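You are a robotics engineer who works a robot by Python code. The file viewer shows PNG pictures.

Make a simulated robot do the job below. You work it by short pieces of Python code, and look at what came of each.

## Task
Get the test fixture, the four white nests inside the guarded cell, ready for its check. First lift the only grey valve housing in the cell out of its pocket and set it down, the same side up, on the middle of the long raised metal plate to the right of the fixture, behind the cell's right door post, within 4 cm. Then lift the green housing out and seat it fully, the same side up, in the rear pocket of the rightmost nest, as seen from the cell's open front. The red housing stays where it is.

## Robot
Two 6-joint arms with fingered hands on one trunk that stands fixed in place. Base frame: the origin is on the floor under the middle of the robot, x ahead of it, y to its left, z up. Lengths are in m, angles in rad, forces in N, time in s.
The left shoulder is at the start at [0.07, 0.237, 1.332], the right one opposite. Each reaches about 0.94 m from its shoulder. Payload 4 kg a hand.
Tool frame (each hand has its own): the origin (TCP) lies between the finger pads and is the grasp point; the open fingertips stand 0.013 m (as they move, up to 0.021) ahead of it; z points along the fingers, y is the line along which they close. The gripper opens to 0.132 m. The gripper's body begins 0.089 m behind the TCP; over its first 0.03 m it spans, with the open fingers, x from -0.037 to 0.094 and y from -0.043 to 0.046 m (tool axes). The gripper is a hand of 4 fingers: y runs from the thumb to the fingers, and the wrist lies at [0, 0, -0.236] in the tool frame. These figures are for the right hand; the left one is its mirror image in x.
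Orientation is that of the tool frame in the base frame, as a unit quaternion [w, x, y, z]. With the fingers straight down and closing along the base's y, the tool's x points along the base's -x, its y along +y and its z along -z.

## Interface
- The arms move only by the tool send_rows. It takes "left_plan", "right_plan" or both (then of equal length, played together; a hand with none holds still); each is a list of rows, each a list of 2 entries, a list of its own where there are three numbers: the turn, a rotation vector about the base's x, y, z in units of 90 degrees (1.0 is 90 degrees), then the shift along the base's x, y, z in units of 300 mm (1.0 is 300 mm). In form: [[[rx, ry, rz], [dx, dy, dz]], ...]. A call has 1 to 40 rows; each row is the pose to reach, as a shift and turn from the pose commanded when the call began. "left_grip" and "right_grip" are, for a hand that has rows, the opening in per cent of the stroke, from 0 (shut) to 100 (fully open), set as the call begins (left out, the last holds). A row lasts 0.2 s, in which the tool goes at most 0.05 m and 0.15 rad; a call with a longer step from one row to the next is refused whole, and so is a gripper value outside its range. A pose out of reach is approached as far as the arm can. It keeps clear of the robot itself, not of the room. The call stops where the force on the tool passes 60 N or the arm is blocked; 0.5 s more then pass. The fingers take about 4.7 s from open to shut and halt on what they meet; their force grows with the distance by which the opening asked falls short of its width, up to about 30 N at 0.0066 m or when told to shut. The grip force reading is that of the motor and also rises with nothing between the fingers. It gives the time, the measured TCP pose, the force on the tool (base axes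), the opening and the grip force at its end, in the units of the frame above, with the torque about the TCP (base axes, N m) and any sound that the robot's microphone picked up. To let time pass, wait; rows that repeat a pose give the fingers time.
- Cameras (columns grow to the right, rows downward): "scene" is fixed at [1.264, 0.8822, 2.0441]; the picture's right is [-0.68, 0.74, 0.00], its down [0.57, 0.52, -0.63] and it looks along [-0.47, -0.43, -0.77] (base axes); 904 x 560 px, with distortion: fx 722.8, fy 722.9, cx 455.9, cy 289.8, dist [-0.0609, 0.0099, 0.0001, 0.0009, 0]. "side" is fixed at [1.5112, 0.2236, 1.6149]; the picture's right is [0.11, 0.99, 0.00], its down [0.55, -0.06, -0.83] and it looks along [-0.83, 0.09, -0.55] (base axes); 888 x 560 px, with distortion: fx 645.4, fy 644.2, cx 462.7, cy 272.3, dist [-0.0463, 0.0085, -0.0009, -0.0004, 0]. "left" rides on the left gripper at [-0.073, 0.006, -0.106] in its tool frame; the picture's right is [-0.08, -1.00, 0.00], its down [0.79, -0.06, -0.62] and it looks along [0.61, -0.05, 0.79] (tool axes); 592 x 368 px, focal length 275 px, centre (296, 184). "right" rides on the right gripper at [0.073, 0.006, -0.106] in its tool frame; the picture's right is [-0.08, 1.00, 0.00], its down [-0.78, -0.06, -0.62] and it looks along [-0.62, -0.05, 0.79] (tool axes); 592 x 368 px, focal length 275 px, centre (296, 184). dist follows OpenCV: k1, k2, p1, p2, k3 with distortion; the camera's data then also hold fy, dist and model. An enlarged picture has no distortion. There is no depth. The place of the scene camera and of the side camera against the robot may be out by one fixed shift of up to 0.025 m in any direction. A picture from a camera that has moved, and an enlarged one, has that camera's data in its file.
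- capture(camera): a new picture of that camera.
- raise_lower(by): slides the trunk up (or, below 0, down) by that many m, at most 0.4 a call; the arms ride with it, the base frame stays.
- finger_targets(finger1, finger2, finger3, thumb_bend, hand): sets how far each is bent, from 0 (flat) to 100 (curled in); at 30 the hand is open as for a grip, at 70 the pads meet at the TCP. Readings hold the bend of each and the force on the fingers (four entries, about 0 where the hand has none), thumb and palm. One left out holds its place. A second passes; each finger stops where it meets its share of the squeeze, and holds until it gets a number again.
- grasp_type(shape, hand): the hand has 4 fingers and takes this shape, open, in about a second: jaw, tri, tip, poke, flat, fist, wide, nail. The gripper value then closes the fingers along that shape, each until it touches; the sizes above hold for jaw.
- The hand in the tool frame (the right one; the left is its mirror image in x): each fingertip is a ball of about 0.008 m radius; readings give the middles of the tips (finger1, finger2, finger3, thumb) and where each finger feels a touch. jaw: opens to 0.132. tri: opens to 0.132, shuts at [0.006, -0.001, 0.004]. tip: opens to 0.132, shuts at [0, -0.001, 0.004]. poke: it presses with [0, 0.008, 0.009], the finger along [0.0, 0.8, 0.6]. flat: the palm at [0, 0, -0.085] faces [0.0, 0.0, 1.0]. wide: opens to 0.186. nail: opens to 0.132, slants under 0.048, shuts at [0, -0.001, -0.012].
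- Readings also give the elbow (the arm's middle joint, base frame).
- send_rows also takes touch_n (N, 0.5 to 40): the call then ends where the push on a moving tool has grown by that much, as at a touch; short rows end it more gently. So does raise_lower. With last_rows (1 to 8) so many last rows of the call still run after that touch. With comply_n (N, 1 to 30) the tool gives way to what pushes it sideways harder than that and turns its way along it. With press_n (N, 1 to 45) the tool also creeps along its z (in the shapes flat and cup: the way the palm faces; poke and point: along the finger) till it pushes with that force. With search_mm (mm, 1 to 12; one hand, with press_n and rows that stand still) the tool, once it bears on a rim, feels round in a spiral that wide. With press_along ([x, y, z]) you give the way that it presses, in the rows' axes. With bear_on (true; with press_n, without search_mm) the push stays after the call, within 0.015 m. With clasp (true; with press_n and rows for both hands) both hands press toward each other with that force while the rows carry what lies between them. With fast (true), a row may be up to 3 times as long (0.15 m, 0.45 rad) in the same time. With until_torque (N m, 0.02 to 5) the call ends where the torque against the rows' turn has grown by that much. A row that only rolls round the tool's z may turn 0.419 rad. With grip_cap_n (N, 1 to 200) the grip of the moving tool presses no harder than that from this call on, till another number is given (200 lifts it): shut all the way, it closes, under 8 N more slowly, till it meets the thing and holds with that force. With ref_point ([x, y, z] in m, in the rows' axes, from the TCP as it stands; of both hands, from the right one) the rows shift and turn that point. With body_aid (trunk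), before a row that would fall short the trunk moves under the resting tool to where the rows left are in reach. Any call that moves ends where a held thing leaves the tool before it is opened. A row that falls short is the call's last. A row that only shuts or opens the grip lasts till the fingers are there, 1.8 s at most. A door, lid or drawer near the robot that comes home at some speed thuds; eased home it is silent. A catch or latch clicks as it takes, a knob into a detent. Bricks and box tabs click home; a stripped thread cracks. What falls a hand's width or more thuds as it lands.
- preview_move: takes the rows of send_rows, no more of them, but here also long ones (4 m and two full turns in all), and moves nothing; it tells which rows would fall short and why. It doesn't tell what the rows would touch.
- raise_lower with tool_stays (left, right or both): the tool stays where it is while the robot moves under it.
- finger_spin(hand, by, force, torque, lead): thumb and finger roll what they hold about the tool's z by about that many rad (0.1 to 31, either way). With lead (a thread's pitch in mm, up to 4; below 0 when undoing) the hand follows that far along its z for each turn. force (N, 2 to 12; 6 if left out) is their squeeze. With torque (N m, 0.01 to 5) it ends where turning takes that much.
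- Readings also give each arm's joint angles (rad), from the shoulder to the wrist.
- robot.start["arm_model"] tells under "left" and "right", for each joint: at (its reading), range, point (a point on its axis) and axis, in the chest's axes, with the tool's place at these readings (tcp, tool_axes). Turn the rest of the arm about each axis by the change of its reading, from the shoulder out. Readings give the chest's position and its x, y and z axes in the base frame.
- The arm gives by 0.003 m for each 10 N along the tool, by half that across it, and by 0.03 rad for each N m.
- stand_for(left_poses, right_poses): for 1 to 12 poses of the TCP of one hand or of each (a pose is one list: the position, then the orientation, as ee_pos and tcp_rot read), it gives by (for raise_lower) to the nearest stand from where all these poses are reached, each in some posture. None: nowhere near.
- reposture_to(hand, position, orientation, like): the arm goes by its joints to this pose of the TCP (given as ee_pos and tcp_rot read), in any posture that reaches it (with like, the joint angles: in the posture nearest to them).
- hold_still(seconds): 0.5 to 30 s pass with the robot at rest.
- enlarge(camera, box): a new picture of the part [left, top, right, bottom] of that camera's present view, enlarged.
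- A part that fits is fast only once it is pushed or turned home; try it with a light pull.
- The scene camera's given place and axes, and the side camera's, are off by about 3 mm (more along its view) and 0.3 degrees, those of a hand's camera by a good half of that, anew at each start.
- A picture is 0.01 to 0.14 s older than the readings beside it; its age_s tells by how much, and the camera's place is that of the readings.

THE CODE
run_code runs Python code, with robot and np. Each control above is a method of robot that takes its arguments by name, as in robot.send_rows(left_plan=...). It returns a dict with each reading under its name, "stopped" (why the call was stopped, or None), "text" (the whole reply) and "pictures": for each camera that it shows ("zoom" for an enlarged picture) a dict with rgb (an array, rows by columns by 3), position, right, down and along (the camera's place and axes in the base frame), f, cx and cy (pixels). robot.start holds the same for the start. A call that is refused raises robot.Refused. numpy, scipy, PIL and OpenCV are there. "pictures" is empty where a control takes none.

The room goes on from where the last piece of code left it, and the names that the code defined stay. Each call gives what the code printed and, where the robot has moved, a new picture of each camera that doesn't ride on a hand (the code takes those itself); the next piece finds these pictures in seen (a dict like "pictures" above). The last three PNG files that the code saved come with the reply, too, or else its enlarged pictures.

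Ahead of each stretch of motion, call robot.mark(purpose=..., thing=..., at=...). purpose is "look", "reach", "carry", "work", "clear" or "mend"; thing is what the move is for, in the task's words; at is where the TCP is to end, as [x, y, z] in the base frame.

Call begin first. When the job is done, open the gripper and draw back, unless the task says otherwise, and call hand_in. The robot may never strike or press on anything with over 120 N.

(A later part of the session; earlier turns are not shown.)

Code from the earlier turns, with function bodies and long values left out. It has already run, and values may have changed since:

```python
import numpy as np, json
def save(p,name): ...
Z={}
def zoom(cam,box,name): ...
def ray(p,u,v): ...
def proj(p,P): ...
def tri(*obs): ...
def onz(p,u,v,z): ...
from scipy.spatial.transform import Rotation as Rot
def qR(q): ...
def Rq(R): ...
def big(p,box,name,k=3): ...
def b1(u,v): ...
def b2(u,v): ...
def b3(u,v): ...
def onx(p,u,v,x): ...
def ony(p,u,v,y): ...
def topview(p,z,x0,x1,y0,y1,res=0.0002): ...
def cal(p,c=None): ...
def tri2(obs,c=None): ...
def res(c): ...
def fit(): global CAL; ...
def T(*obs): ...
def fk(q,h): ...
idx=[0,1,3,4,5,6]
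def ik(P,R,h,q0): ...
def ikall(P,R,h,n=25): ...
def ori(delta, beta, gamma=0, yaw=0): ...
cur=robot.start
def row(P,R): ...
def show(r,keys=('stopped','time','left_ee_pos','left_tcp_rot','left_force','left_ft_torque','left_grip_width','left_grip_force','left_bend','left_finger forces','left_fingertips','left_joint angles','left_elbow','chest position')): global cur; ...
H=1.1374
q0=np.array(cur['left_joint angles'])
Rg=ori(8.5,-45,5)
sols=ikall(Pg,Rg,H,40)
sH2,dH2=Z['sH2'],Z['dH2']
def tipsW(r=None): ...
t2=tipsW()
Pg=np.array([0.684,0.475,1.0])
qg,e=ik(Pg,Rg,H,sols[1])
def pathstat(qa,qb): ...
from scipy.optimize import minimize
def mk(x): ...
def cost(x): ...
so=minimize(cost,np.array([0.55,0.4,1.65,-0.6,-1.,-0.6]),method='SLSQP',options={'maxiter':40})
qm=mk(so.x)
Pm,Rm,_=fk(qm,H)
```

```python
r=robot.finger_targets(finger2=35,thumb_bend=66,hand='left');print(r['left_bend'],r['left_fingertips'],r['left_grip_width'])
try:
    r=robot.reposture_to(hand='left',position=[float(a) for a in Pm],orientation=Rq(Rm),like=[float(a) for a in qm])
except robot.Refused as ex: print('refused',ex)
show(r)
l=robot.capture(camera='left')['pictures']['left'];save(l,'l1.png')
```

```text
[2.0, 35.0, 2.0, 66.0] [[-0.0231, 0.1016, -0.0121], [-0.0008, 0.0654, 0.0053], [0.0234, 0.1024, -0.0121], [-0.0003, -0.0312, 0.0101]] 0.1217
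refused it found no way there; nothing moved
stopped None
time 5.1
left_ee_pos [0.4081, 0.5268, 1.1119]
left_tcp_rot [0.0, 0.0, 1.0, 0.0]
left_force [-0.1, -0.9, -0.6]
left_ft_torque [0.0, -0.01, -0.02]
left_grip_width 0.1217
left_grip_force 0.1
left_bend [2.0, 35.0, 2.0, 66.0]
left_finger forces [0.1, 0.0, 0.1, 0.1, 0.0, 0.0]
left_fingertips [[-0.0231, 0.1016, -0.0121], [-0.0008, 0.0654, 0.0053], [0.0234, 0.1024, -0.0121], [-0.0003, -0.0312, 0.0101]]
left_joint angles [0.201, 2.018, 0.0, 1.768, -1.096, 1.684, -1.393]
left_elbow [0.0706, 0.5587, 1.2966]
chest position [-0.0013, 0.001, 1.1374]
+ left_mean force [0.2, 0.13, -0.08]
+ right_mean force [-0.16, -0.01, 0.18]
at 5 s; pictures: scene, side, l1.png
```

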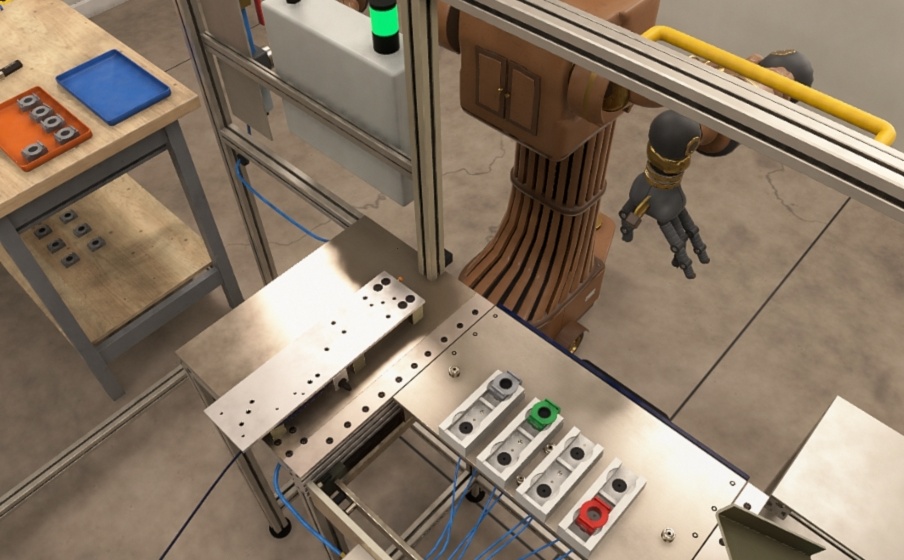

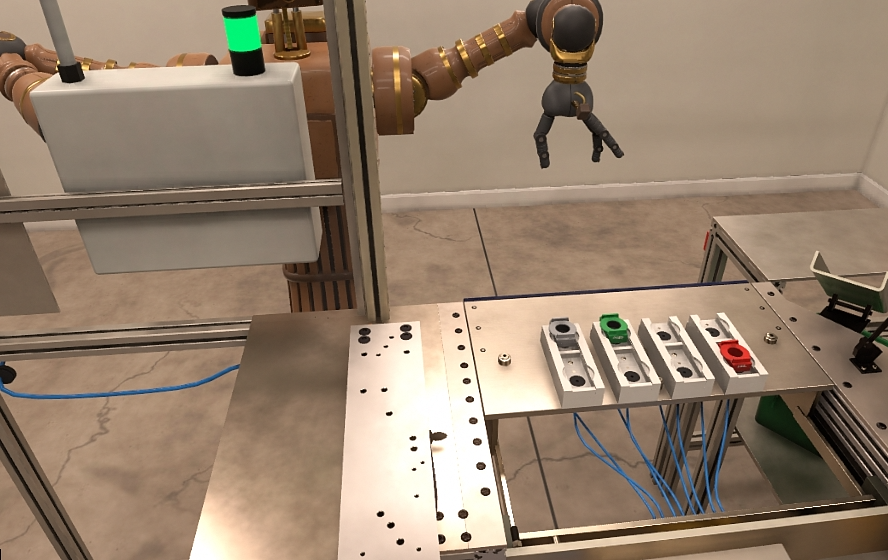

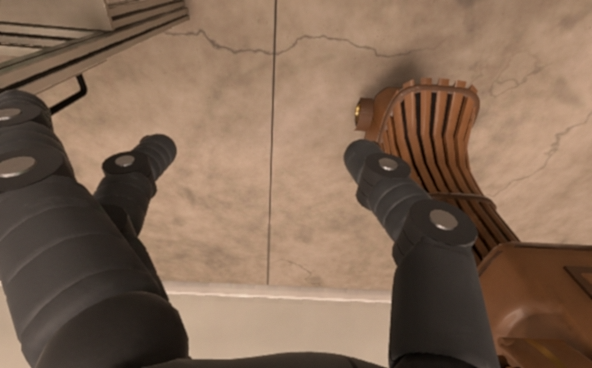

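```python
r=robot.capture(camera='left');print(r.keys())
zoom('side',[500,85,648,178],'dH3')
zoom('scene',[580,190,730,284],'sH3')
t3=tipsW();print(proj(cal(Z['sH3']),t3).round(0),proj(cal(Z['dH3']),t3).round(0))
print(robot.preview_move(left_plan=[[[0,0,0],[0,0,0]]])['text'])
```

```text
dict_keys(['stopped', 'text', 'taken', 'pictures'])
dH3 5.94 times; it has an f, cx and cy of its own (562, 888, 3)
sH3 5.94 times; it has an f, cx and cy of its own (564, 904, 3)
[[657. 506.]
 [573. 438.]
 [745. 416.]
 [290. 286.]] [[704. 420.]
 [566. 448.]
 [663. 363.]
 [268. 474.]]
every row is in reach
left fingertips at the last pose, as now bent (base frame): [[0.43, 0.629, 1.124], [0.407, 0.593, 1.107], [0.384, 0.629, 1.124], [0.407, 0.496, 1.102]]
at 5 s; pictures: scene, side, dH3.png, sH3.png
```

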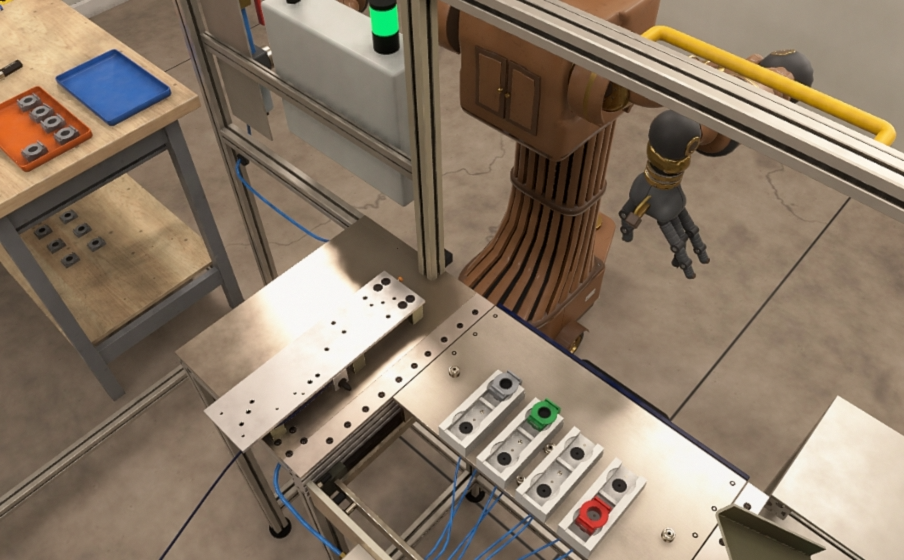

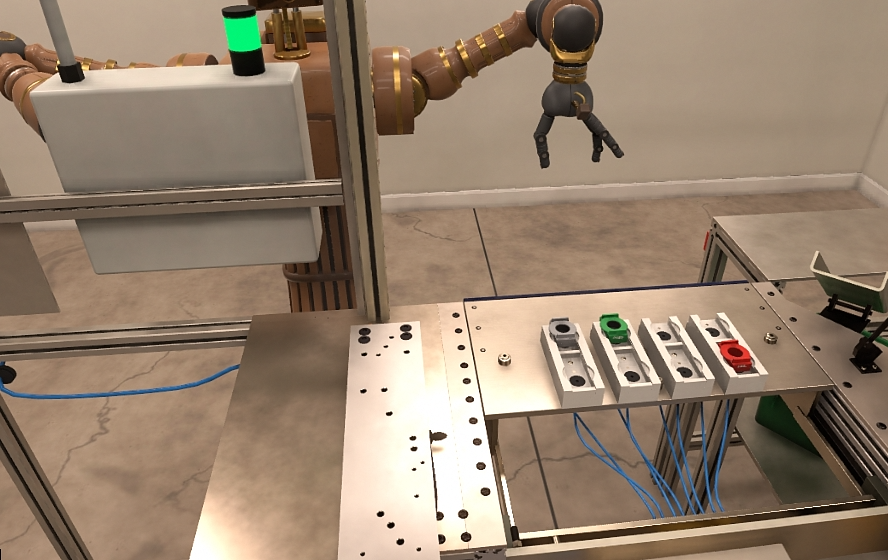

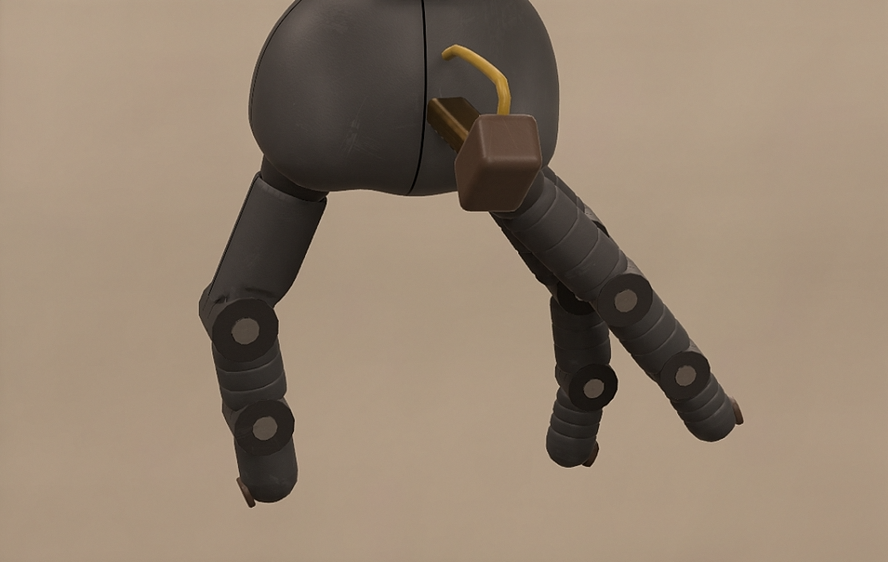

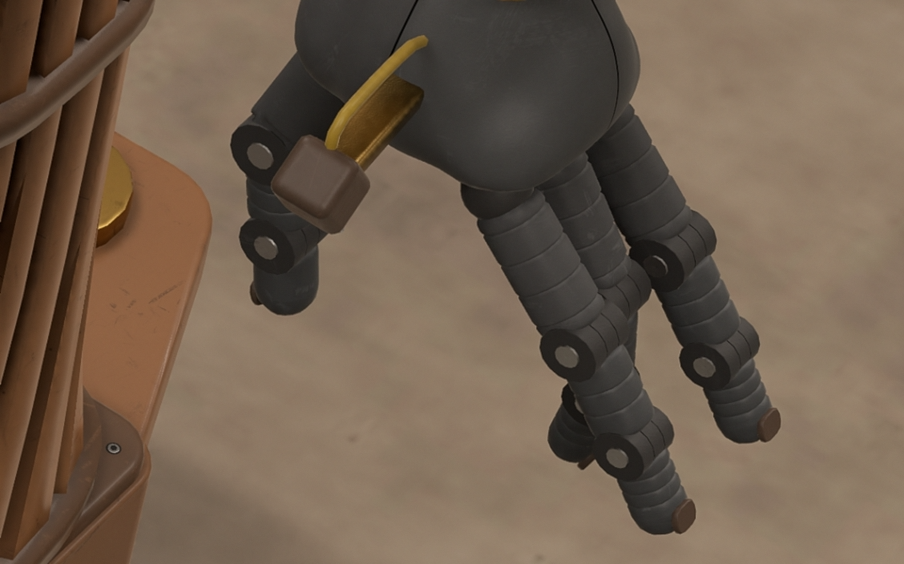

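```python
CP=np.array(cur['left_ee_pos']);CR=qR(cur['left_tcp_rot'])
q0=np.array(cur['left_joint angles'])
from scipy.spatial.transform import Slerp
def jrows(qs,n):
    out=[]
    for a,b,m in zip(qs[:-1],qs[1:],n):
        for t in np.linspace(0,1,m+1)[1:]:
            p,R,_=fk(a+(b-a)*t,H);out.append(row(p,R))
    return out
Rpl=ori(8.5,-45,5,-105);Ppl=np.array([0.745,0.296,1.18])+Rpl.apply([0,0,0.236])
qpl,e=ik(Ppl,Rpl,H,[1.3,0.1,0,0.7,0.7,-1.3,-2.2]);print(qpl.round(2),e,Ppl)
print(robot.preview_move(left_plan=jrows([q0,qm,qg,qpl],[26,7,7]))['text'])
print(robot.preview_move(left_plan=jrows([q0,qg,qpl],[33,7]))['text'])
```

```text
[ 1.29  0.09  0.    0.71  0.47 -1.3  -1.85] 2.4481076848022224e-09 [0.89395276 0.20958881 1.0186241 ]
left hand would fall short: row 20, 39 (row 20: the arm can't take that pose from this posture; short by 0.018 m and 5.742 rad; another posture of the arm reaches the last pose; with body_aid the robot looks for a place from which the rows are in reach)
left fingertips at the last pose, as now bent (base frame): [[0.837, 0.122, 1.032], [0.875, 0.147, 1.029], [0.87, 0.118, 1.064], [0.909, 0.235, 1.006]]
left hand would fall short: row 21, 22, 23, 24, 25, 26, 27, 28, 29, 30, 31, 32, 33, 34, 35, 36, 37, 38, 39, 40 (row 21: the arm is stretched; short by 0.016 m and 4.555 rad; another posture of the arm reaches the last pose; with body_aid the robot looks for a place from which the rows are in reach)
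left fingertips at the last pose, as now bent (base frame): [[0.837, 0.122, 1.032], [0.875, 0.147, 1.029], [0.87, 0.118, 1.064], [0.909, 0.235, 1.006]]
at 5 s; pictures: scene, side
```

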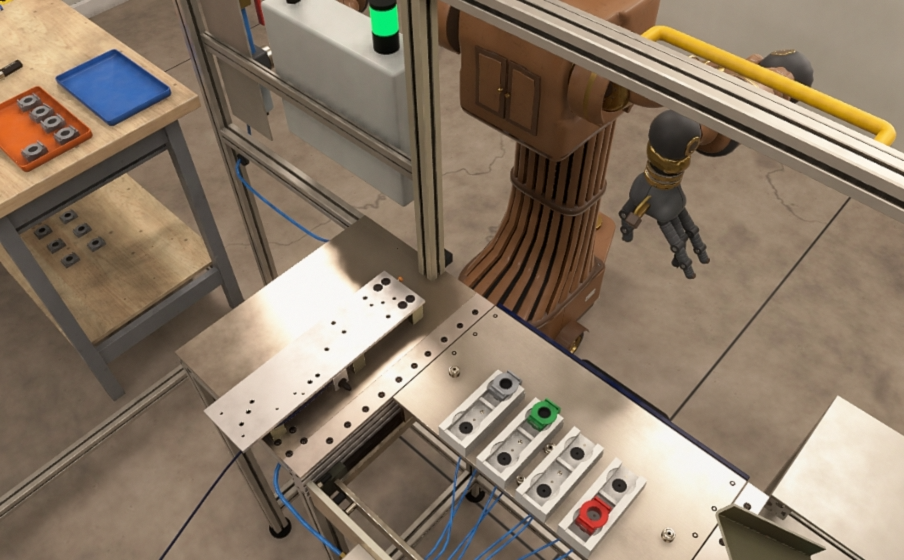

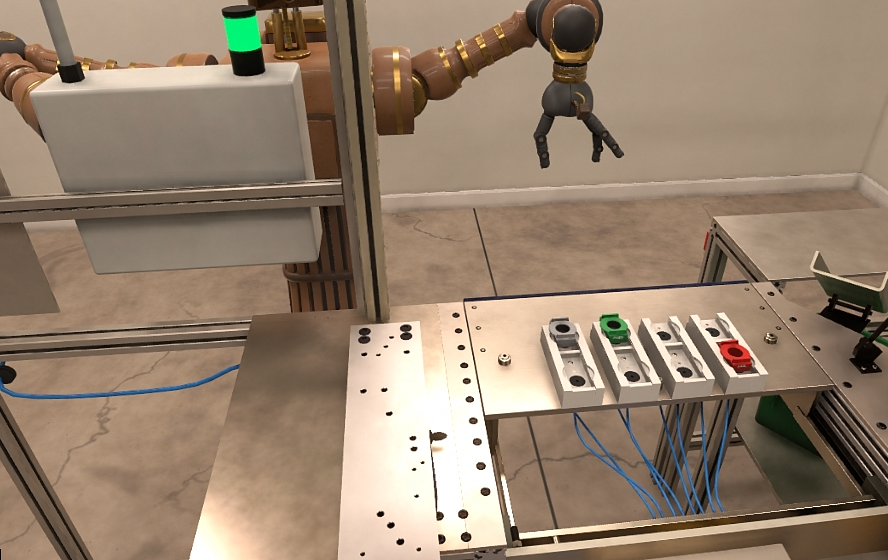

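```python
def pathstat2(qa,qb):
    ts=np.linspace(0,1,9);o=[fk(qa+(qb-qa)*t,H) for t in ts]
    ps=np.array([a[0] for a in o]);lin=ps[0]+np.outer(ts,ps[-1]-ps[0])
    rot=sum((b[1]*a[1].inv()).magnitude() for a,b in zip(o[:-1],o[1:]))
    return np.linalg.norm(np.diff(ps,axis=0),axis=1).sum(),np.linalg.norm(ps-lin,axis=1).max(),rot,ps
cands=[]
x=qm[idx]
for lim in (0.175,0.145,0.12):
    def cost(x):
        q=mk(x);L,dv,rot,ps=pathstat2(q0,q);p,R,pts=fk(q,H)
        return np.linalg.norm(p-[0.68,0.49,1.03])+0.15*((R*Rg.inv()).magnitude()+rot)+L+3000*max(0,dv-lim)**2+1000*max(0,1.05-p[2])**2+1000*max(0,0.34-pts[5][1])**2+1000*max(0,1.06-pts[5][2])**2+10*max(0,q[5]+0.45)**2+10*max(0,q[1]-1.1)**2
    so=minimize(cost,x,method='SLSQP',options={'maxiter':40});x=so.x;q=mk(x);cands.append(q)
    L,dv,rot,ps=pathstat2(q0,q);p,R,pts=fk(q,H)
    print(q.round(2),round(L,3),round(dv,3),round(rot,2),(R*Rg.inv()).magnitude().round(2),'wrist',pts[5].round(3),'elbow',pts[3].round(3));print(ps.round(2).tolist())
print(pathstat2(q0,qm)[:3])
```

```text
Traceback (most recent call last):
  File "code20", line 15, in <module>
    print(q.round(2),round(L,3),round(dv,3),round(rot,2),(R*Rg.inv()).magnitude().round(2),'wrist',pts[5].round(3),'elbow',pts[3].round(3));print(ps.round(2).tolist())
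                                                         ^^^^^^^^^^^^^^^^^^^^^^^^^^^^^^
AttributeError: 'float' object has no attribute 'round'
at 5 s; pictures: none, as the robot has not moved
```

```python
cands=[]
for lim in (0.175,0.145,0.12):
    so=minimize(cost,x,method='SLSQP',options={'maxiter':30});x=so.x;q=mk(x);cands.append(q)
    L,dv,rot,ps=pathstat2(q0,q);p,R,pts=fk(q,H)
    print(q.round(2),round(L,3),round(dv,3),round(rot,2),round((R*Rg.inv()).magnitude(),2),'wrist',pts[5].round(3),'elbow',pts[3].round(3));print(ps.round(2).tolist())
print(pathstat2(q0,qm)[:3])
```

```text
[ 0.61  0.45  0.    1.55 -1.45 -0.45 -0.76] 0.393 0.11 3.12 1.84 wrist [0.58  0.41  1.059] elbow [0.281 0.394 0.892]
[[0.41, 0.53, 1.11], [0.49, 0.51, 1.09], [0.56, 0.49, 1.1], [0.63, 0.48, 1.12], [0.68, 0.48, 1.15], [0.71, 0.48, 1.19], [0.73, 0.5, 1.21], [0.74, 0.51, 1.22], [0.74, 0.51, 1.21]]
[ 0.61  0.45  0.    1.55 -1.45 -0.45 -0.76] 0.393 0.11 3.12 1.84 wrist [0.58  0.41  1.059] elbow [0.281 0.394 0.892]
[[0.41, 0.53, 1.11], [0.49, 0.51, 1.09], [0.56, 0.49, 1.1], [0.63, 0.48, 1.12], [0.68, 0.48, 1.15], [0.71, 0.48, 1.19], [0.73, 0.5, 1.21], [0.74, 0.51, 1.22], [0.74, 0.51, 1.21]]
[ 0.61  0.45  0.    1.55 -1.45 -0.45 -0.76] 0.393 0.11 3.12 1.84 wrist [0.58  0.41  1.059] elbow [0.281 0.394 0.892]
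[[0.41, 0.53, 1.11], [0.49, 0.51, 1.09], [0.56, 0.49, 1.1], [0.63, 0.48, 1.12], [0.68, 0.48, 1.15], [0.71, 0.48, 1.19], [0.73, 0.5, 1.21], [0.74, 0.51, 1.22], [0.74, 0.51, 1.21]]
(np.float64(0.605126204881522), np.float64(0.1971689375231014), 4.275887628590816)
at 5 s; pictures: none, as the robot has not moved
```

```python
qm=np.array([0.68,0.43,0,1.55,-1.3,-0.65,-0.72])
print(pathstat2(q0,qm));Pm,Rm,pts=fk(qm,H);print(pts[[3,5]])
assert pathstat2(q0,qm)[1]<0.16
try:
    r=robot.reposture_to(hand='left',position=[float(a) for a in Pm],orientation=Rq(Rm),like=[float(a) for a in qm]);show(r)
    CP,CR=Pm,Rm
except robot.Refused as ex: print('refused',ex)
```

```text
(np.float64(0.4394084579892392), np.float64(0.13016942045176008), 3.430570612014613, array([[0.40775775, 0.52727967, 1.11222378],
       [0.49291036, 0.50614182, 1.09754318],
       [0.57111117, 0.48582692, 1.11456473],
       [0.63402774, 0.47595709, 1.15305635],
       [0.67798734, 0.4809174 , 1.19859924],
       [0.70396901, 0.49896616, 1.23658239],
       [0.71626717, 0.52290187, 1.25586431],
       [0.72032919, 0.54204599, 1.25121518],
       [0.72047707, 0.54500613, 1.22405304]]))
[[0.29985311 0.38614651 0.90415614]
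 [0.58680333 0.40212117 1.09138722]]
refused it found no way there; nothing moved
at 5 s; pictures: scene, side
```

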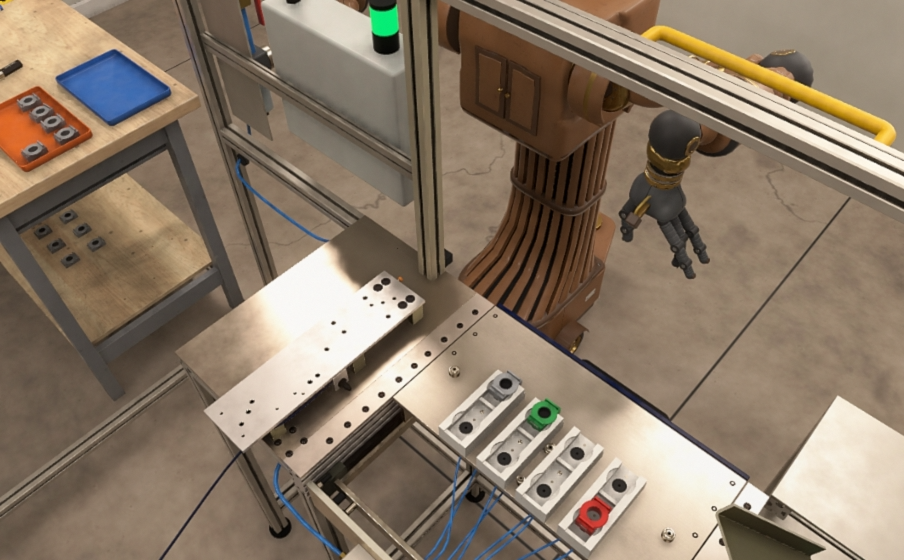

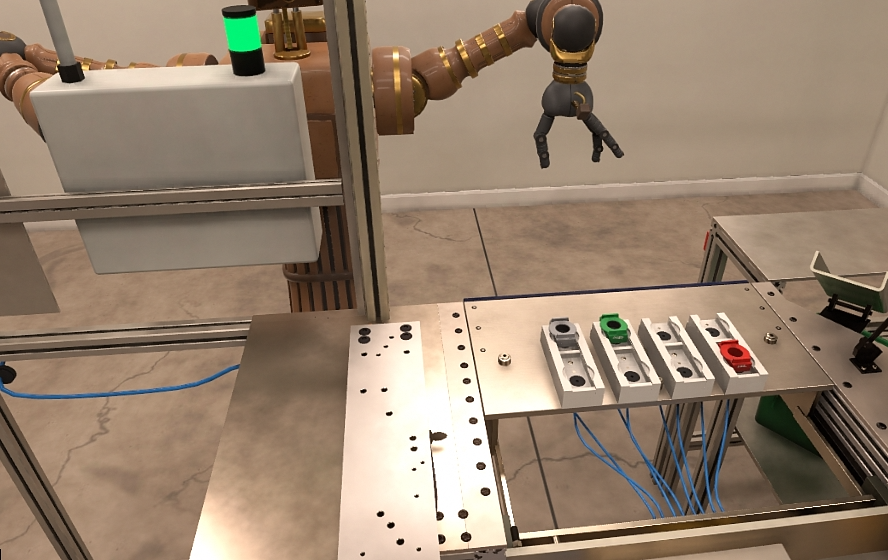

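```python
def steps(rows):
    a=np.array(rows);P=np.vstack([[0,0,0],a[:,1]*0.3]);Rs=Rot.from_rotvec(np.vstack([[0,0,0],a[:,0]*np.pi/2]))
    return round(np.linalg.norm(np.diff(P,axis=0),axis=1).max(),4),round((Rs[1:]*Rs[:-1].inv()).magnitude().max(),3),round(Rs.magnitude().max(),2)
rows=jrows([q0,qm,qg,qpl],[26,8,6]);print(steps(rows))
print(robot.preview_move(left_plan=rows)['text'])
rows=jrows([q0,qm],[26]);print(steps(rows))
print(robot.preview_move(left_plan=rows)['text'])
print([q.round(2) for q in ikall(Pm,Rm,H,30)])
```

```text
(np.float64(0.063), np.float64(0.368), np.float64(3.14))
left hand would fall short: row 25, 39 (row 25: the arm can't take that pose from this posture; short by 0.008 m and 5.603 rad; another posture of the arm reaches the last pose; with body_aid the robot looks for a place from which the rows are in reach)
left fingertips at the last pose, as now bent (base frame): [[0.837, 0.122, 1.032], [0.875, 0.147, 1.029], [0.87, 0.118, 1.064], [0.909, 0.235, 1.006]]
(np.float64(0.0277), np.float64(0.135), np.float64(3.11))
left hand would fall short: row 25 (row 25: the arm can't take that pose from this posture; short by 0.008 m and 5.603 rad; another posture of the arm reaches the last pose; with body_aid the robot looks for a place from which the rows are in reach)
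left fingertips at the last pose, as now bent (base frame): [[0.798, 0.504, 1.169], [0.776, 0.517, 1.207], [0.794, 0.474, 1.204], [0.7, 0.567, 1.239]]
[array([0.68, 0.43, 0.  , 1.55, 1.84, 0.65, 2.42]), array([ 0.68,  0.43,  0.  ,  1.55, -1.3 , -0.65, -0.72])]
at 5 s; pictures: scene, side
```

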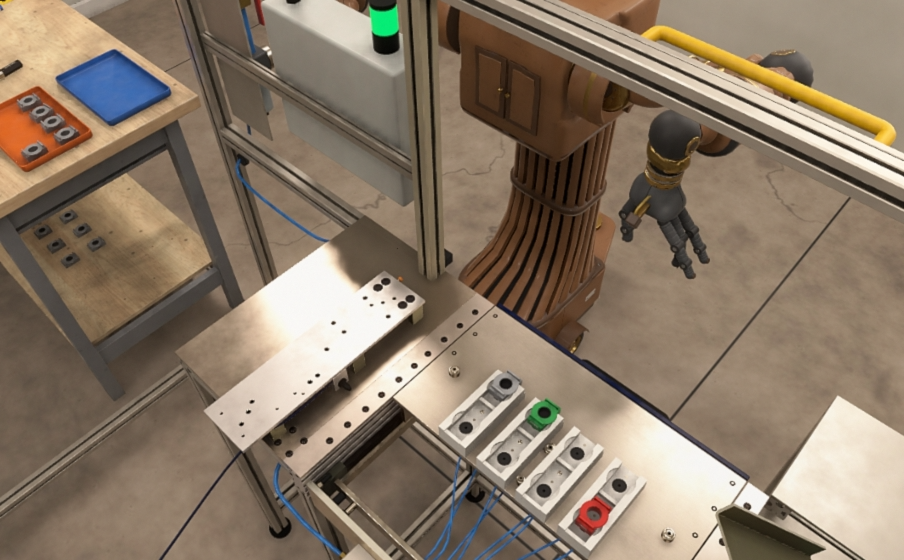

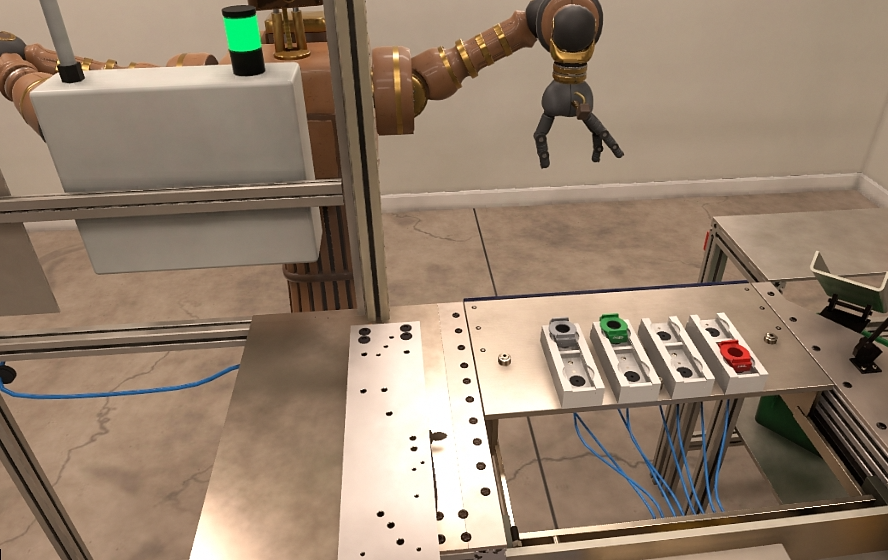

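```python
def unwrap(rows):
    prev=np.zeros(3);out=[]
    for rv,d in rows:
        v=np.array(rv);n=np.linalg.norm(v)
        if n>1e-6:
            c=[v*(n+4*k)/n for k in(-1,0,1)];v=min(c,key=lambda a:np.linalg.norm(a-prev))
        out.append([[float(a) for a in v],d]);prev=v
    return out
rows=unwrap(jrows([q0,qm,qg,qpl],[26,9,5]));print(steps(rows));print(np.array(rows)[20:,0].round(2).tolist())
print(robot.preview_move(left_plan=rows)['text'])
qt=np.array([1.1,0.15,0,1.1,0.3,-1.6,-0.9])
rows=unwrap(jrows([q0,qm,qg,qt],[26,9,5]))
print(robot.preview_move(left_plan=rows)['text'])
```

```text
(np.float64(0.0754), np.float64(0.44), np.float64(3.11))
[[-1.25, -1.01, 0.69], [-1.32, -1.03, 0.74], [-1.38, -1.04, 0.8], [-1.44, -1.06, 0.86], [-1.5, -1.06, 0.92], [-1.56, -1.07, 0.98], [-1.64, -1.06, 1.1], [-1.7, -1.05, 1.23], [-1.75, -1.03, 1.37], [-1.77, -1.0, 1.53], [-1.77, -0.96, 1.7], [-1.73, -0.92, 1.89], [-1.65, -0.86, 2.09], [-1.52, -0.81, 2.28], [-1.34, -0.75, 2.47], [-0.97, -0.45, 2.46], [-0.76, -0.2, 2.32], [-0.66, 0.01, 2.12], [-0.65, 0.17, 1.91], [-0.68, 0.3, 1.71]]
every row is in reach
left fingertips at the last pose, as now bent (base frame): [[0.837, 0.122, 1.032], [0.875, 0.147, 1.029], [0.87, 0.118, 1.064], [0.909, 0.235, 1.006]]
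every row is in reach
left fingertips at the last pose, as now bent (base frame): [[0.853, 0.191, 1.043], [0.861, 0.23, 1.02], [0.884, 0.221, 1.059], [0.818, 0.3, 0.968]]
at 5 s; pictures: scene, side
```

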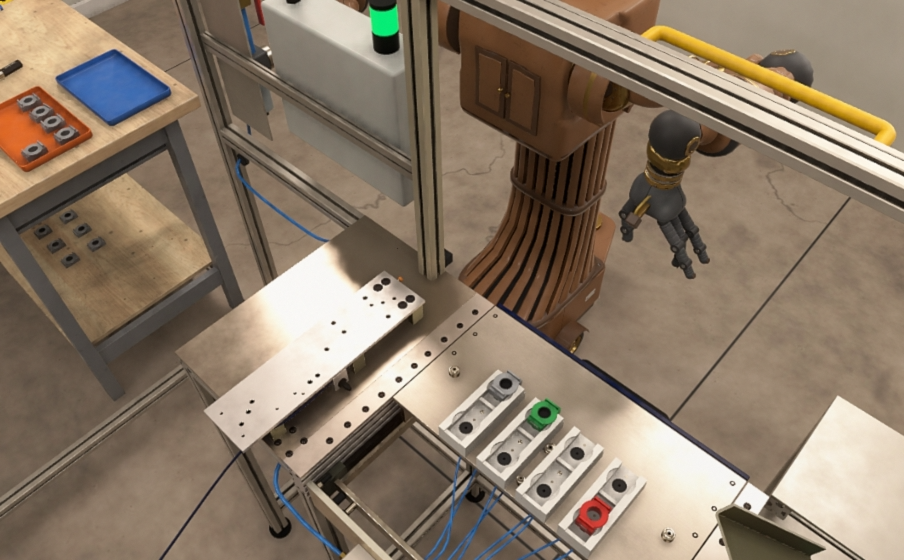

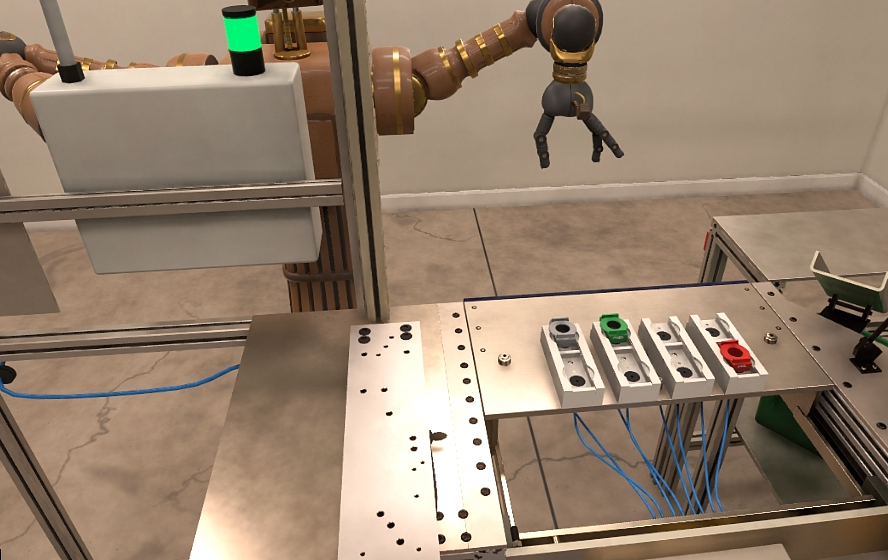

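```python
def send(rows,**kw):
    global CP,CR,cur
    r=robot.send_rows(left_plan=rows,**kw);cur=r
    if r['stopped'] is None:
        CP=CP+np.array(rows[-1][1])*0.3;CR=Rot.from_rotvec(np.array(rows[-1][0])*np.pi/2)*CR
    else:
        print('STOPPED',r['stopped']);CP=np.array(r['left_ee_pos']);CR=qR(r['left_tcp_rot'])
    print('t',r['time'],'cmd',CP.round(4),'err',(np.array(r['left_ee_pos'])-CP).round(4),(qR(r['left_tcp_rot'])*CR.inv()).as_rotvec().round(3),'F',r['left_force'],'q',r['left_joint angles'],'h',r['chest position'][2])
    return r
rows=unwrap(jrows([q0,qm],[28]));print(steps(rows),np.linalg.norm(np.diff(np.array(rows)[:,0],axis=0),axis=1).max()*np.pi/2)
r=send(rows);show(r);print(r['text'][:300])
```

```text
(np.float64(0.0257), np.float64(0.125), np.float64(3.13)) 0.12544906201598727
t 11.8 cmd [0.7205 0.545  1.2241] err [-0.0013  0.0012 -0.0001] [-0.003  0.001  0.001] F [0.6, 0.2, 0.2] q [0.681, 0.431, 0.0, 1.55, -1.297, -0.651, -0.723] h 1.1378
stopped None
time 11.8
left_ee_pos [0.7192, 0.5462, 1.224]
left_tcp_rot [-0.498, 0.458, 0.103, 0.729]
left_force [0.6, 0.2, 0.2]
left_ft_torque [0.04, 0.03, 0.02]
left_grip_width 0.1074
left_grip_force 0.1
left_bend [2.0, 35.0, 2.0, 66.0]
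left_finger forces [0.1, 0.0, 0.1, 0.0, 0.1, 0.0]
left_fingertips [[-0.0231, 0.1016, -0.0121], [-0.0008, 0.0654, 0.0053], [0.0234, 0.1024, -0.0121], [-0.001, -0.0167, 0.0038]]
left_joint angles [0.681, 0.431, 0.0, 1.55, -1.297, -0.651, -0.723]
left_elbow [0.2974, 0.386, 0.9019]
chest position [0.0001, 0.0002, 1.1378]
+ left joints allow a turn about the tool's z of [2.269, -3.665]
time: 11.8
left_ee_pos: [0.7192, 0.5462, 1.224]
left_tcp_rot: [-0.498, 0.458, 0.103, 0.729]
left_force: [0.6, 0.2, 0.2]
left_ft_torque: [0.04, 0.03, 0.02]
left_grip_width: 0.1074
left_grip_force: 0.1
left_shape: fingers
left_bend: [2.0, 35.0, 2.0, 66.0]
left_finger forces: [0.1, 0.0, 0.1, 0.0, 0.1,
at 12 s; pictures: scene, side
```

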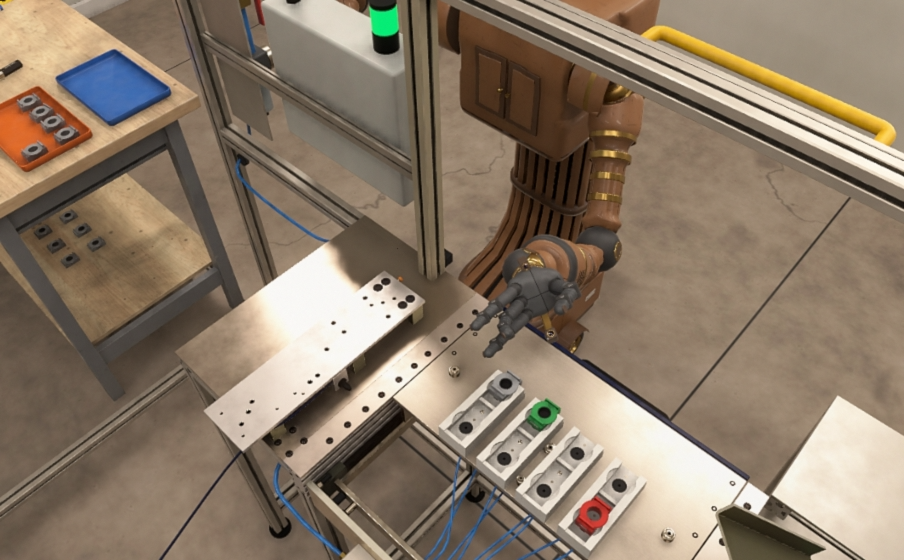

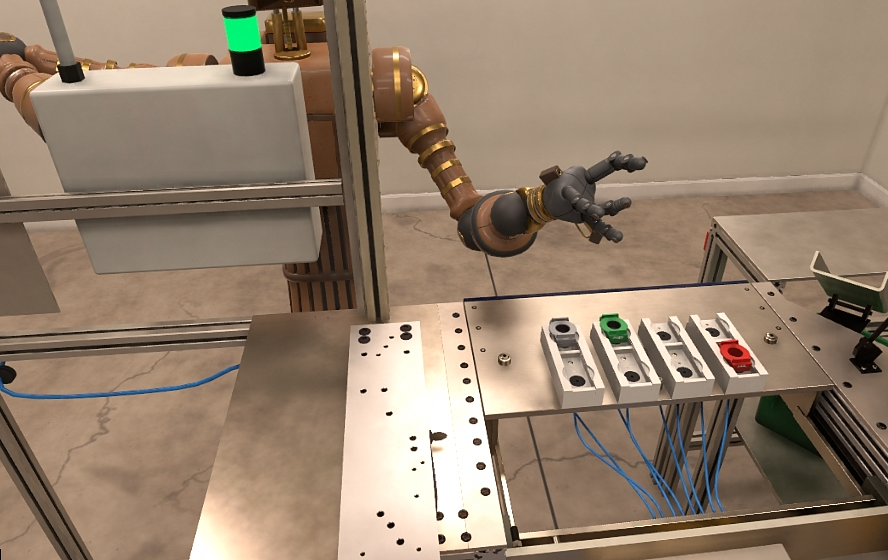

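```python
H=cur['chest position'][2]
for k,(a,b) in {'body rear R top':((140,543),(330,598)),'body rear L top':((485,803),(777,567)),'rib rear R top':((208,463),(352,473)),'rib rear L top':((510,697),(748,443)),'rib rear R bot':((188,512),(325,552)),'rib front R top':((597,62),(163,69)),'rib front L top':((897,282),(545,44)),'hole':((547,417),(440,319))}.items(): print(k,T(b1(*a),b2(*b)))
Tt=np.array([-0.0007,-0.0115,0.0015]);Tf=np.array([-0.0005,0.057,0.007])
def grip_pose(c,beta,yaw=0,zf=0.0063,zt=-0.0047,Tt=Tt,Tf=Tf):
    # c: middle of the flange top
    gam=np.degrees(np.arctan2(Tf[2]-Tt[2],Tf[1]-Tt[1]));dl=np.degrees(np.arctan2(zf-zt,0.0675))
    R=ori(dl,beta,gam,yaw)
    f=np.array(c)+Rot.from_euler('z',yaw,degrees=True).apply([0.031,0,zf])
    return f-R.apply(Tf),R
GREY=np.array([0.7082,0.4718,0.9422]);GREEN=np.array([0.7079,0.5587,0.9420]);SEAT=np.array([0.8129,0.4714,0.939]);PLATE=np.array([0.8905,0.1817,0.967])
def info(nm,P,R,q=None):
    q,e=ik(P,R,H,q if q is not None else qg);pts=fk(q,H)[2];W=pts[5];E=pts[3]
    print(nm,P.round(4),'wrist',W.round(3),'d',np.linalg.norm(W-pts[1]).round(4),'y@post',(E[1]+(W[1]-E[1])*(0.56-E[0])/(W[0]-E[0])).round(3),q.round(2),round(e,5),'cam',(P+R.apply([-0.08,0.006,-0.11])).round(3),'f1',(P+R.apply(cur['left_fingertips'][0])).round(3));return q
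Pg,Rg=grip_pose(GREY,-43);qg=info('grey',Pg+[0,0,0.03],Rg);info('grey',Pg,Rg)
for yw in(-95,-100,-105):
    Ppl,Rpl=grip_pose(PLATE,-43,yw);qpl=info('plate',Ppl,Rpl,qpl)
for b in (-20,-25,-30,-35,-43):
    Ps,Rs=grip_pose(SEAT,b);qs=info('seat',Ps,Rs)
Ps,Rs=grip_pose(SEAT,-30)
Ppl,Rpl=grip_pose(PLATE,-43,-100)
rows=jrows([qm,qg],[14]);rows[-1]=row(Pg+[0,0,0.03],Rg);print(steps(rows))
print(robot.preview_move(left_plan=rows+[row(Ps,Rs),row(Ps+[0.005,0,0],Rs),row(Ps+[0.01,0,0],Rs),row(Ps+[0.015,0,0],Rs),row(Ps+[0.02,0,0],Rs),row(Ps+[0.03,0,0],Rs)])['text'])
print([(CP+np.array(a[1])*0.3).round(3).tolist() for a in rows])
```

```text
body rear R top (array([0.735 , 0.5428, 0.9405]), 0.0001)
body rear L top (array([0.7348, 0.5741, 0.9404]), 0.0001)
rib rear R top (array([0.7304, 0.5446, 0.9477]), 0.0002)
rib rear L top (array([0.7307, 0.5723, 0.9481]), 0.0)
rib rear R bot (array([0.7308, 0.5438, 0.9409]), 0.0003)
rib front R top (array([0.6855, 0.5447, 0.9481]), 0.0)
rib front L top (array([0.6856, 0.5722, 0.9484]), 0.0003)
hole (array([0.7081, 0.5586, 0.9423]), 0.0)
grey [0.6822 0.4705 0.9714] wrist [0.636 0.31  1.138] d 0.5698 y@post 0.306 [ 0.87  0.17  0.    1.43 -0.64 -1.88 -0.42] 0.0 cam [0.675 0.337 0.997] f1 [0.781 0.44  0.987]
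grey [0.6822 0.4705 0.9414] wrist [0.636 0.31  1.108] d 0.5706 y@post 0.306 [ 0.82  0.17  0.    1.43 -0.63 -1.85 -0.37] 0.0 cam [0.675 0.337 0.967] f1 [0.781 0.44  0.957]
plate [0.8915 0.2077 0.9662] wrist [0.735 0.268 1.133] d 0.6655 y@post 0.261 [ 1.16  0.05  0.    0.83  0.32 -1.26 -1.65] 0.0 cam [0.759 0.226 0.991] f1 [0.852 0.112 0.981]
plate [0.8937 0.2075 0.9662] wrist [0.744 0.281 1.133] d 0.6743 y@post 0.27 [ 1.2   0.07  0.    0.75  0.4  -1.25 -1.76] 0.0 cam [0.763 0.238 0.991] f1 [0.846 0.115 0.981]
plate [0.896  0.2071 0.9662] wrist [0.753 0.294 1.133] d 0.6845 y@post 0.279 [ 1.25  0.09  0.    0.64  0.48 -1.24 -1.88] 0.0 cam [0.769 0.248 0.991] f1 [0.841 0.119 0.981]
seat [0.7869 0.471  0.9385] wrist [0.733 0.391 1.154] d 0.6797 y@post 0.354 [ 1.25  0.24  0.    0.69 -0.21 -1.63 -0.25] 0.0 cam [0.772 0.358 1.013] f1 [0.884 0.442 0.966]
seat [0.7869 0.4708 0.9384] wrist [0.734 0.371 1.146] d 0.6767 y@post 0.34 [ 1.22  0.21  0.    0.72 -0.31 -1.63 -0.24] 0.0 cam [0.773 0.352 1.003] f1 [0.885 0.441 0.963]
seat [0.7869 0.4706 0.9384] wrist [0.735 0.353 1.137] d 0.6747 y@post 0.326 [ 1.2   0.19  0.    0.75 -0.41 -1.61 -0.23] 0.0 cam [0.775 0.346 0.993] f1 [0.885 0.441 0.96 ]
seat [0.7869 0.4704 0.9383] wrist [0.737 0.335 1.126] d 0.6738 y@post 0.312 [ 1.18  0.16  0.    0.75 -0.51 -1.6  -0.21] 0.0 cam [0.777 0.342 0.982] f1 [0.885 0.44  0.958]
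seat [0.7869 0.4701 0.9382] wrist [0.74  0.309 1.105] d 0.6745 y@post 0.292 [ 1.15  0.12  0.    0.75 -0.67 -1.56 -0.18] 0.0 cam [0.78  0.337 0.963] f1 [0.886 0.439 0.953]
(np.float64(0.0269), np.float64(0.125), np.float64(1.6))
every row is in reach
left fingertips at the last pose, as now bent (base frame): [[0.914, 0.441, 0.961], [0.881, 0.471, 0.95], [0.911, 0.481, 0.983], [0.8, 0.474, 0.931]]
[[0.718, 0.557, 1.213], [0.715, 0.567, 1.198], [0.713, 0.574, 1.182], [0.711, 0.579, 1.164], [0.71, 0.581, 1.144], [0.708, 0.581, 1.123], [0.707, 0.577, 1.102], [0.705, 0.57, 1.08], [0.703, 0.56, 1.059], [0.701, 0.547, 1.039], [0.697, 0.531, 1.019], [0.693, 0.513, 1.002], [0.688, 0.493, 0.985], [0.682, 0.471, 0.971]]
at 12 s; pictures: scene, side
```

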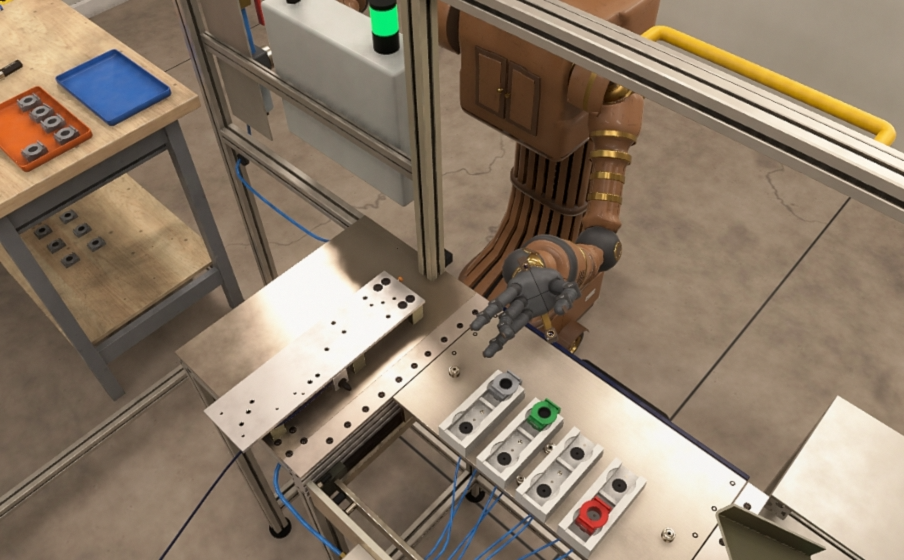

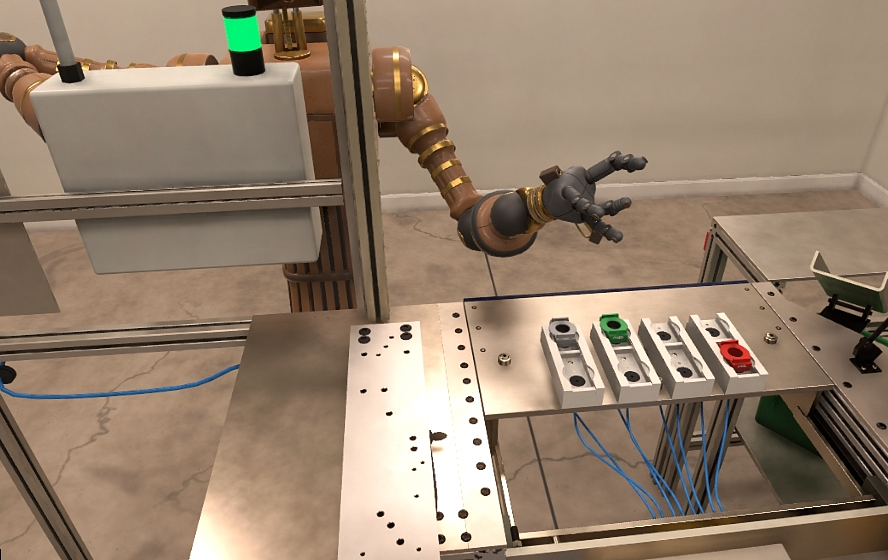

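```python
def ease(n):
    t=np.linspace(0,1,n+1)[1:];return 0.5*t+0.5*(3*t*t-2*t**3)
def line(P,R,n):
    sl=Slerp([0,1],Rot.concatenate([CR,R]));return [row(CP+(np.array(P)-CP)*t,sl(min(t,1))) for t in ease(n)]
rows=[row(*fk(qm+(qg-qm)*t,H)[:2]) for t in ease(16)];rows[-1]=row(Pg+[0,0,0.03],Rg);print(steps(rows))
r=send(rows);show(r);print(tipsW().round(4))
def look(c,tag,w=150):
    for cam,nm in(('scene','s'),('side','d')):
        u,v=proj(cal(robot.start['pictures'][cam]),c)[0];W=904 if cam=='scene' else 888
        h=w*560/W;u=np.clip(u,w/2,W-w/2);v=np.clip(v,h/2,560-h/2)
        zoom(cam,[int(u-w/2),int(v-h/2),int(u+w/2),int(v+h/2)],nm+tag)
    p=robot.capture(camera='left')['pictures']['left'];Z['L'+tag]=p
    u,v=proj(p,c)[0];u=np.clip(u,130,592-130);v=np.clip(v,81,368-81)
    zoom('left',[int(u-130),int(v-81),int(u+130),int(v+81)],'l'+tag)
    TIPS[tag]=tipsW()
TIPS={}
look(GREY+[0,0,0.015],'1')
```

```text
(np.float64(0.0253), np.float64(0.128), np.float64(1.6))
t 15.6 cmd [0.6822 0.4705 0.9714] err [-0.0009  0.0022  0.0033] [0.006 0.001 0.001] F [-1.1, -0.5, 0.2] q [0.873, 0.171, 0.0, 1.431, -0.646, -1.887, -0.422] h 1.1378
stopped None
time 15.6
left_ee_pos [0.6813, 0.4727, 0.9747]
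left_tcp_rot [-0.182, 0.642, 0.663, 0.34]
left_force [-1.1, -0.5, 0.2]
left_ft_torque [0.03, -0.03, 0.0]
left_grip_width 0.1074
left_grip_force 0.0
left_bend [2.0, 35.0, 2.0, 66.0]
left_finger forces [0.0, 0.0, 0.0, 0.0, 0.0, 0.0]
left_fingertips [[-0.0231, 0.1016, -0.0121], [-0.0008, 0.0654, 0.0053], [0.0234, 0.1024, -0.0121], [-0.001, -0.0167, 0.0038]]
left_joint angles [0.873, 0.171, 0.0, 1.431, -0.646, -1.887, -0.422]
left_elbow [0.3622, 0.2973, 0.9368]
chest position [0.0002, -0.0001, 1.1378]
+ left joints allow a turn about the tool's z of [2.443, -3.316]
[[0.7805 0.442  0.9896]
 [0.7462 0.4721 0.9846]
 [0.7762 0.4758 1.0213]
 [0.6659 0.4755 0.9677]]
s1 6.01 times; it has an f, cx and cy of its own (564, 904, 3)
d1 5.87 times; it has an f, cx and cy of its own (562, 888, 3)
l1 2.27 times; it has an f, cx and cy of its own (368, 592, 3)
at 16 s; pictures: scene, side, s1.png, d1.png, l1.png
```

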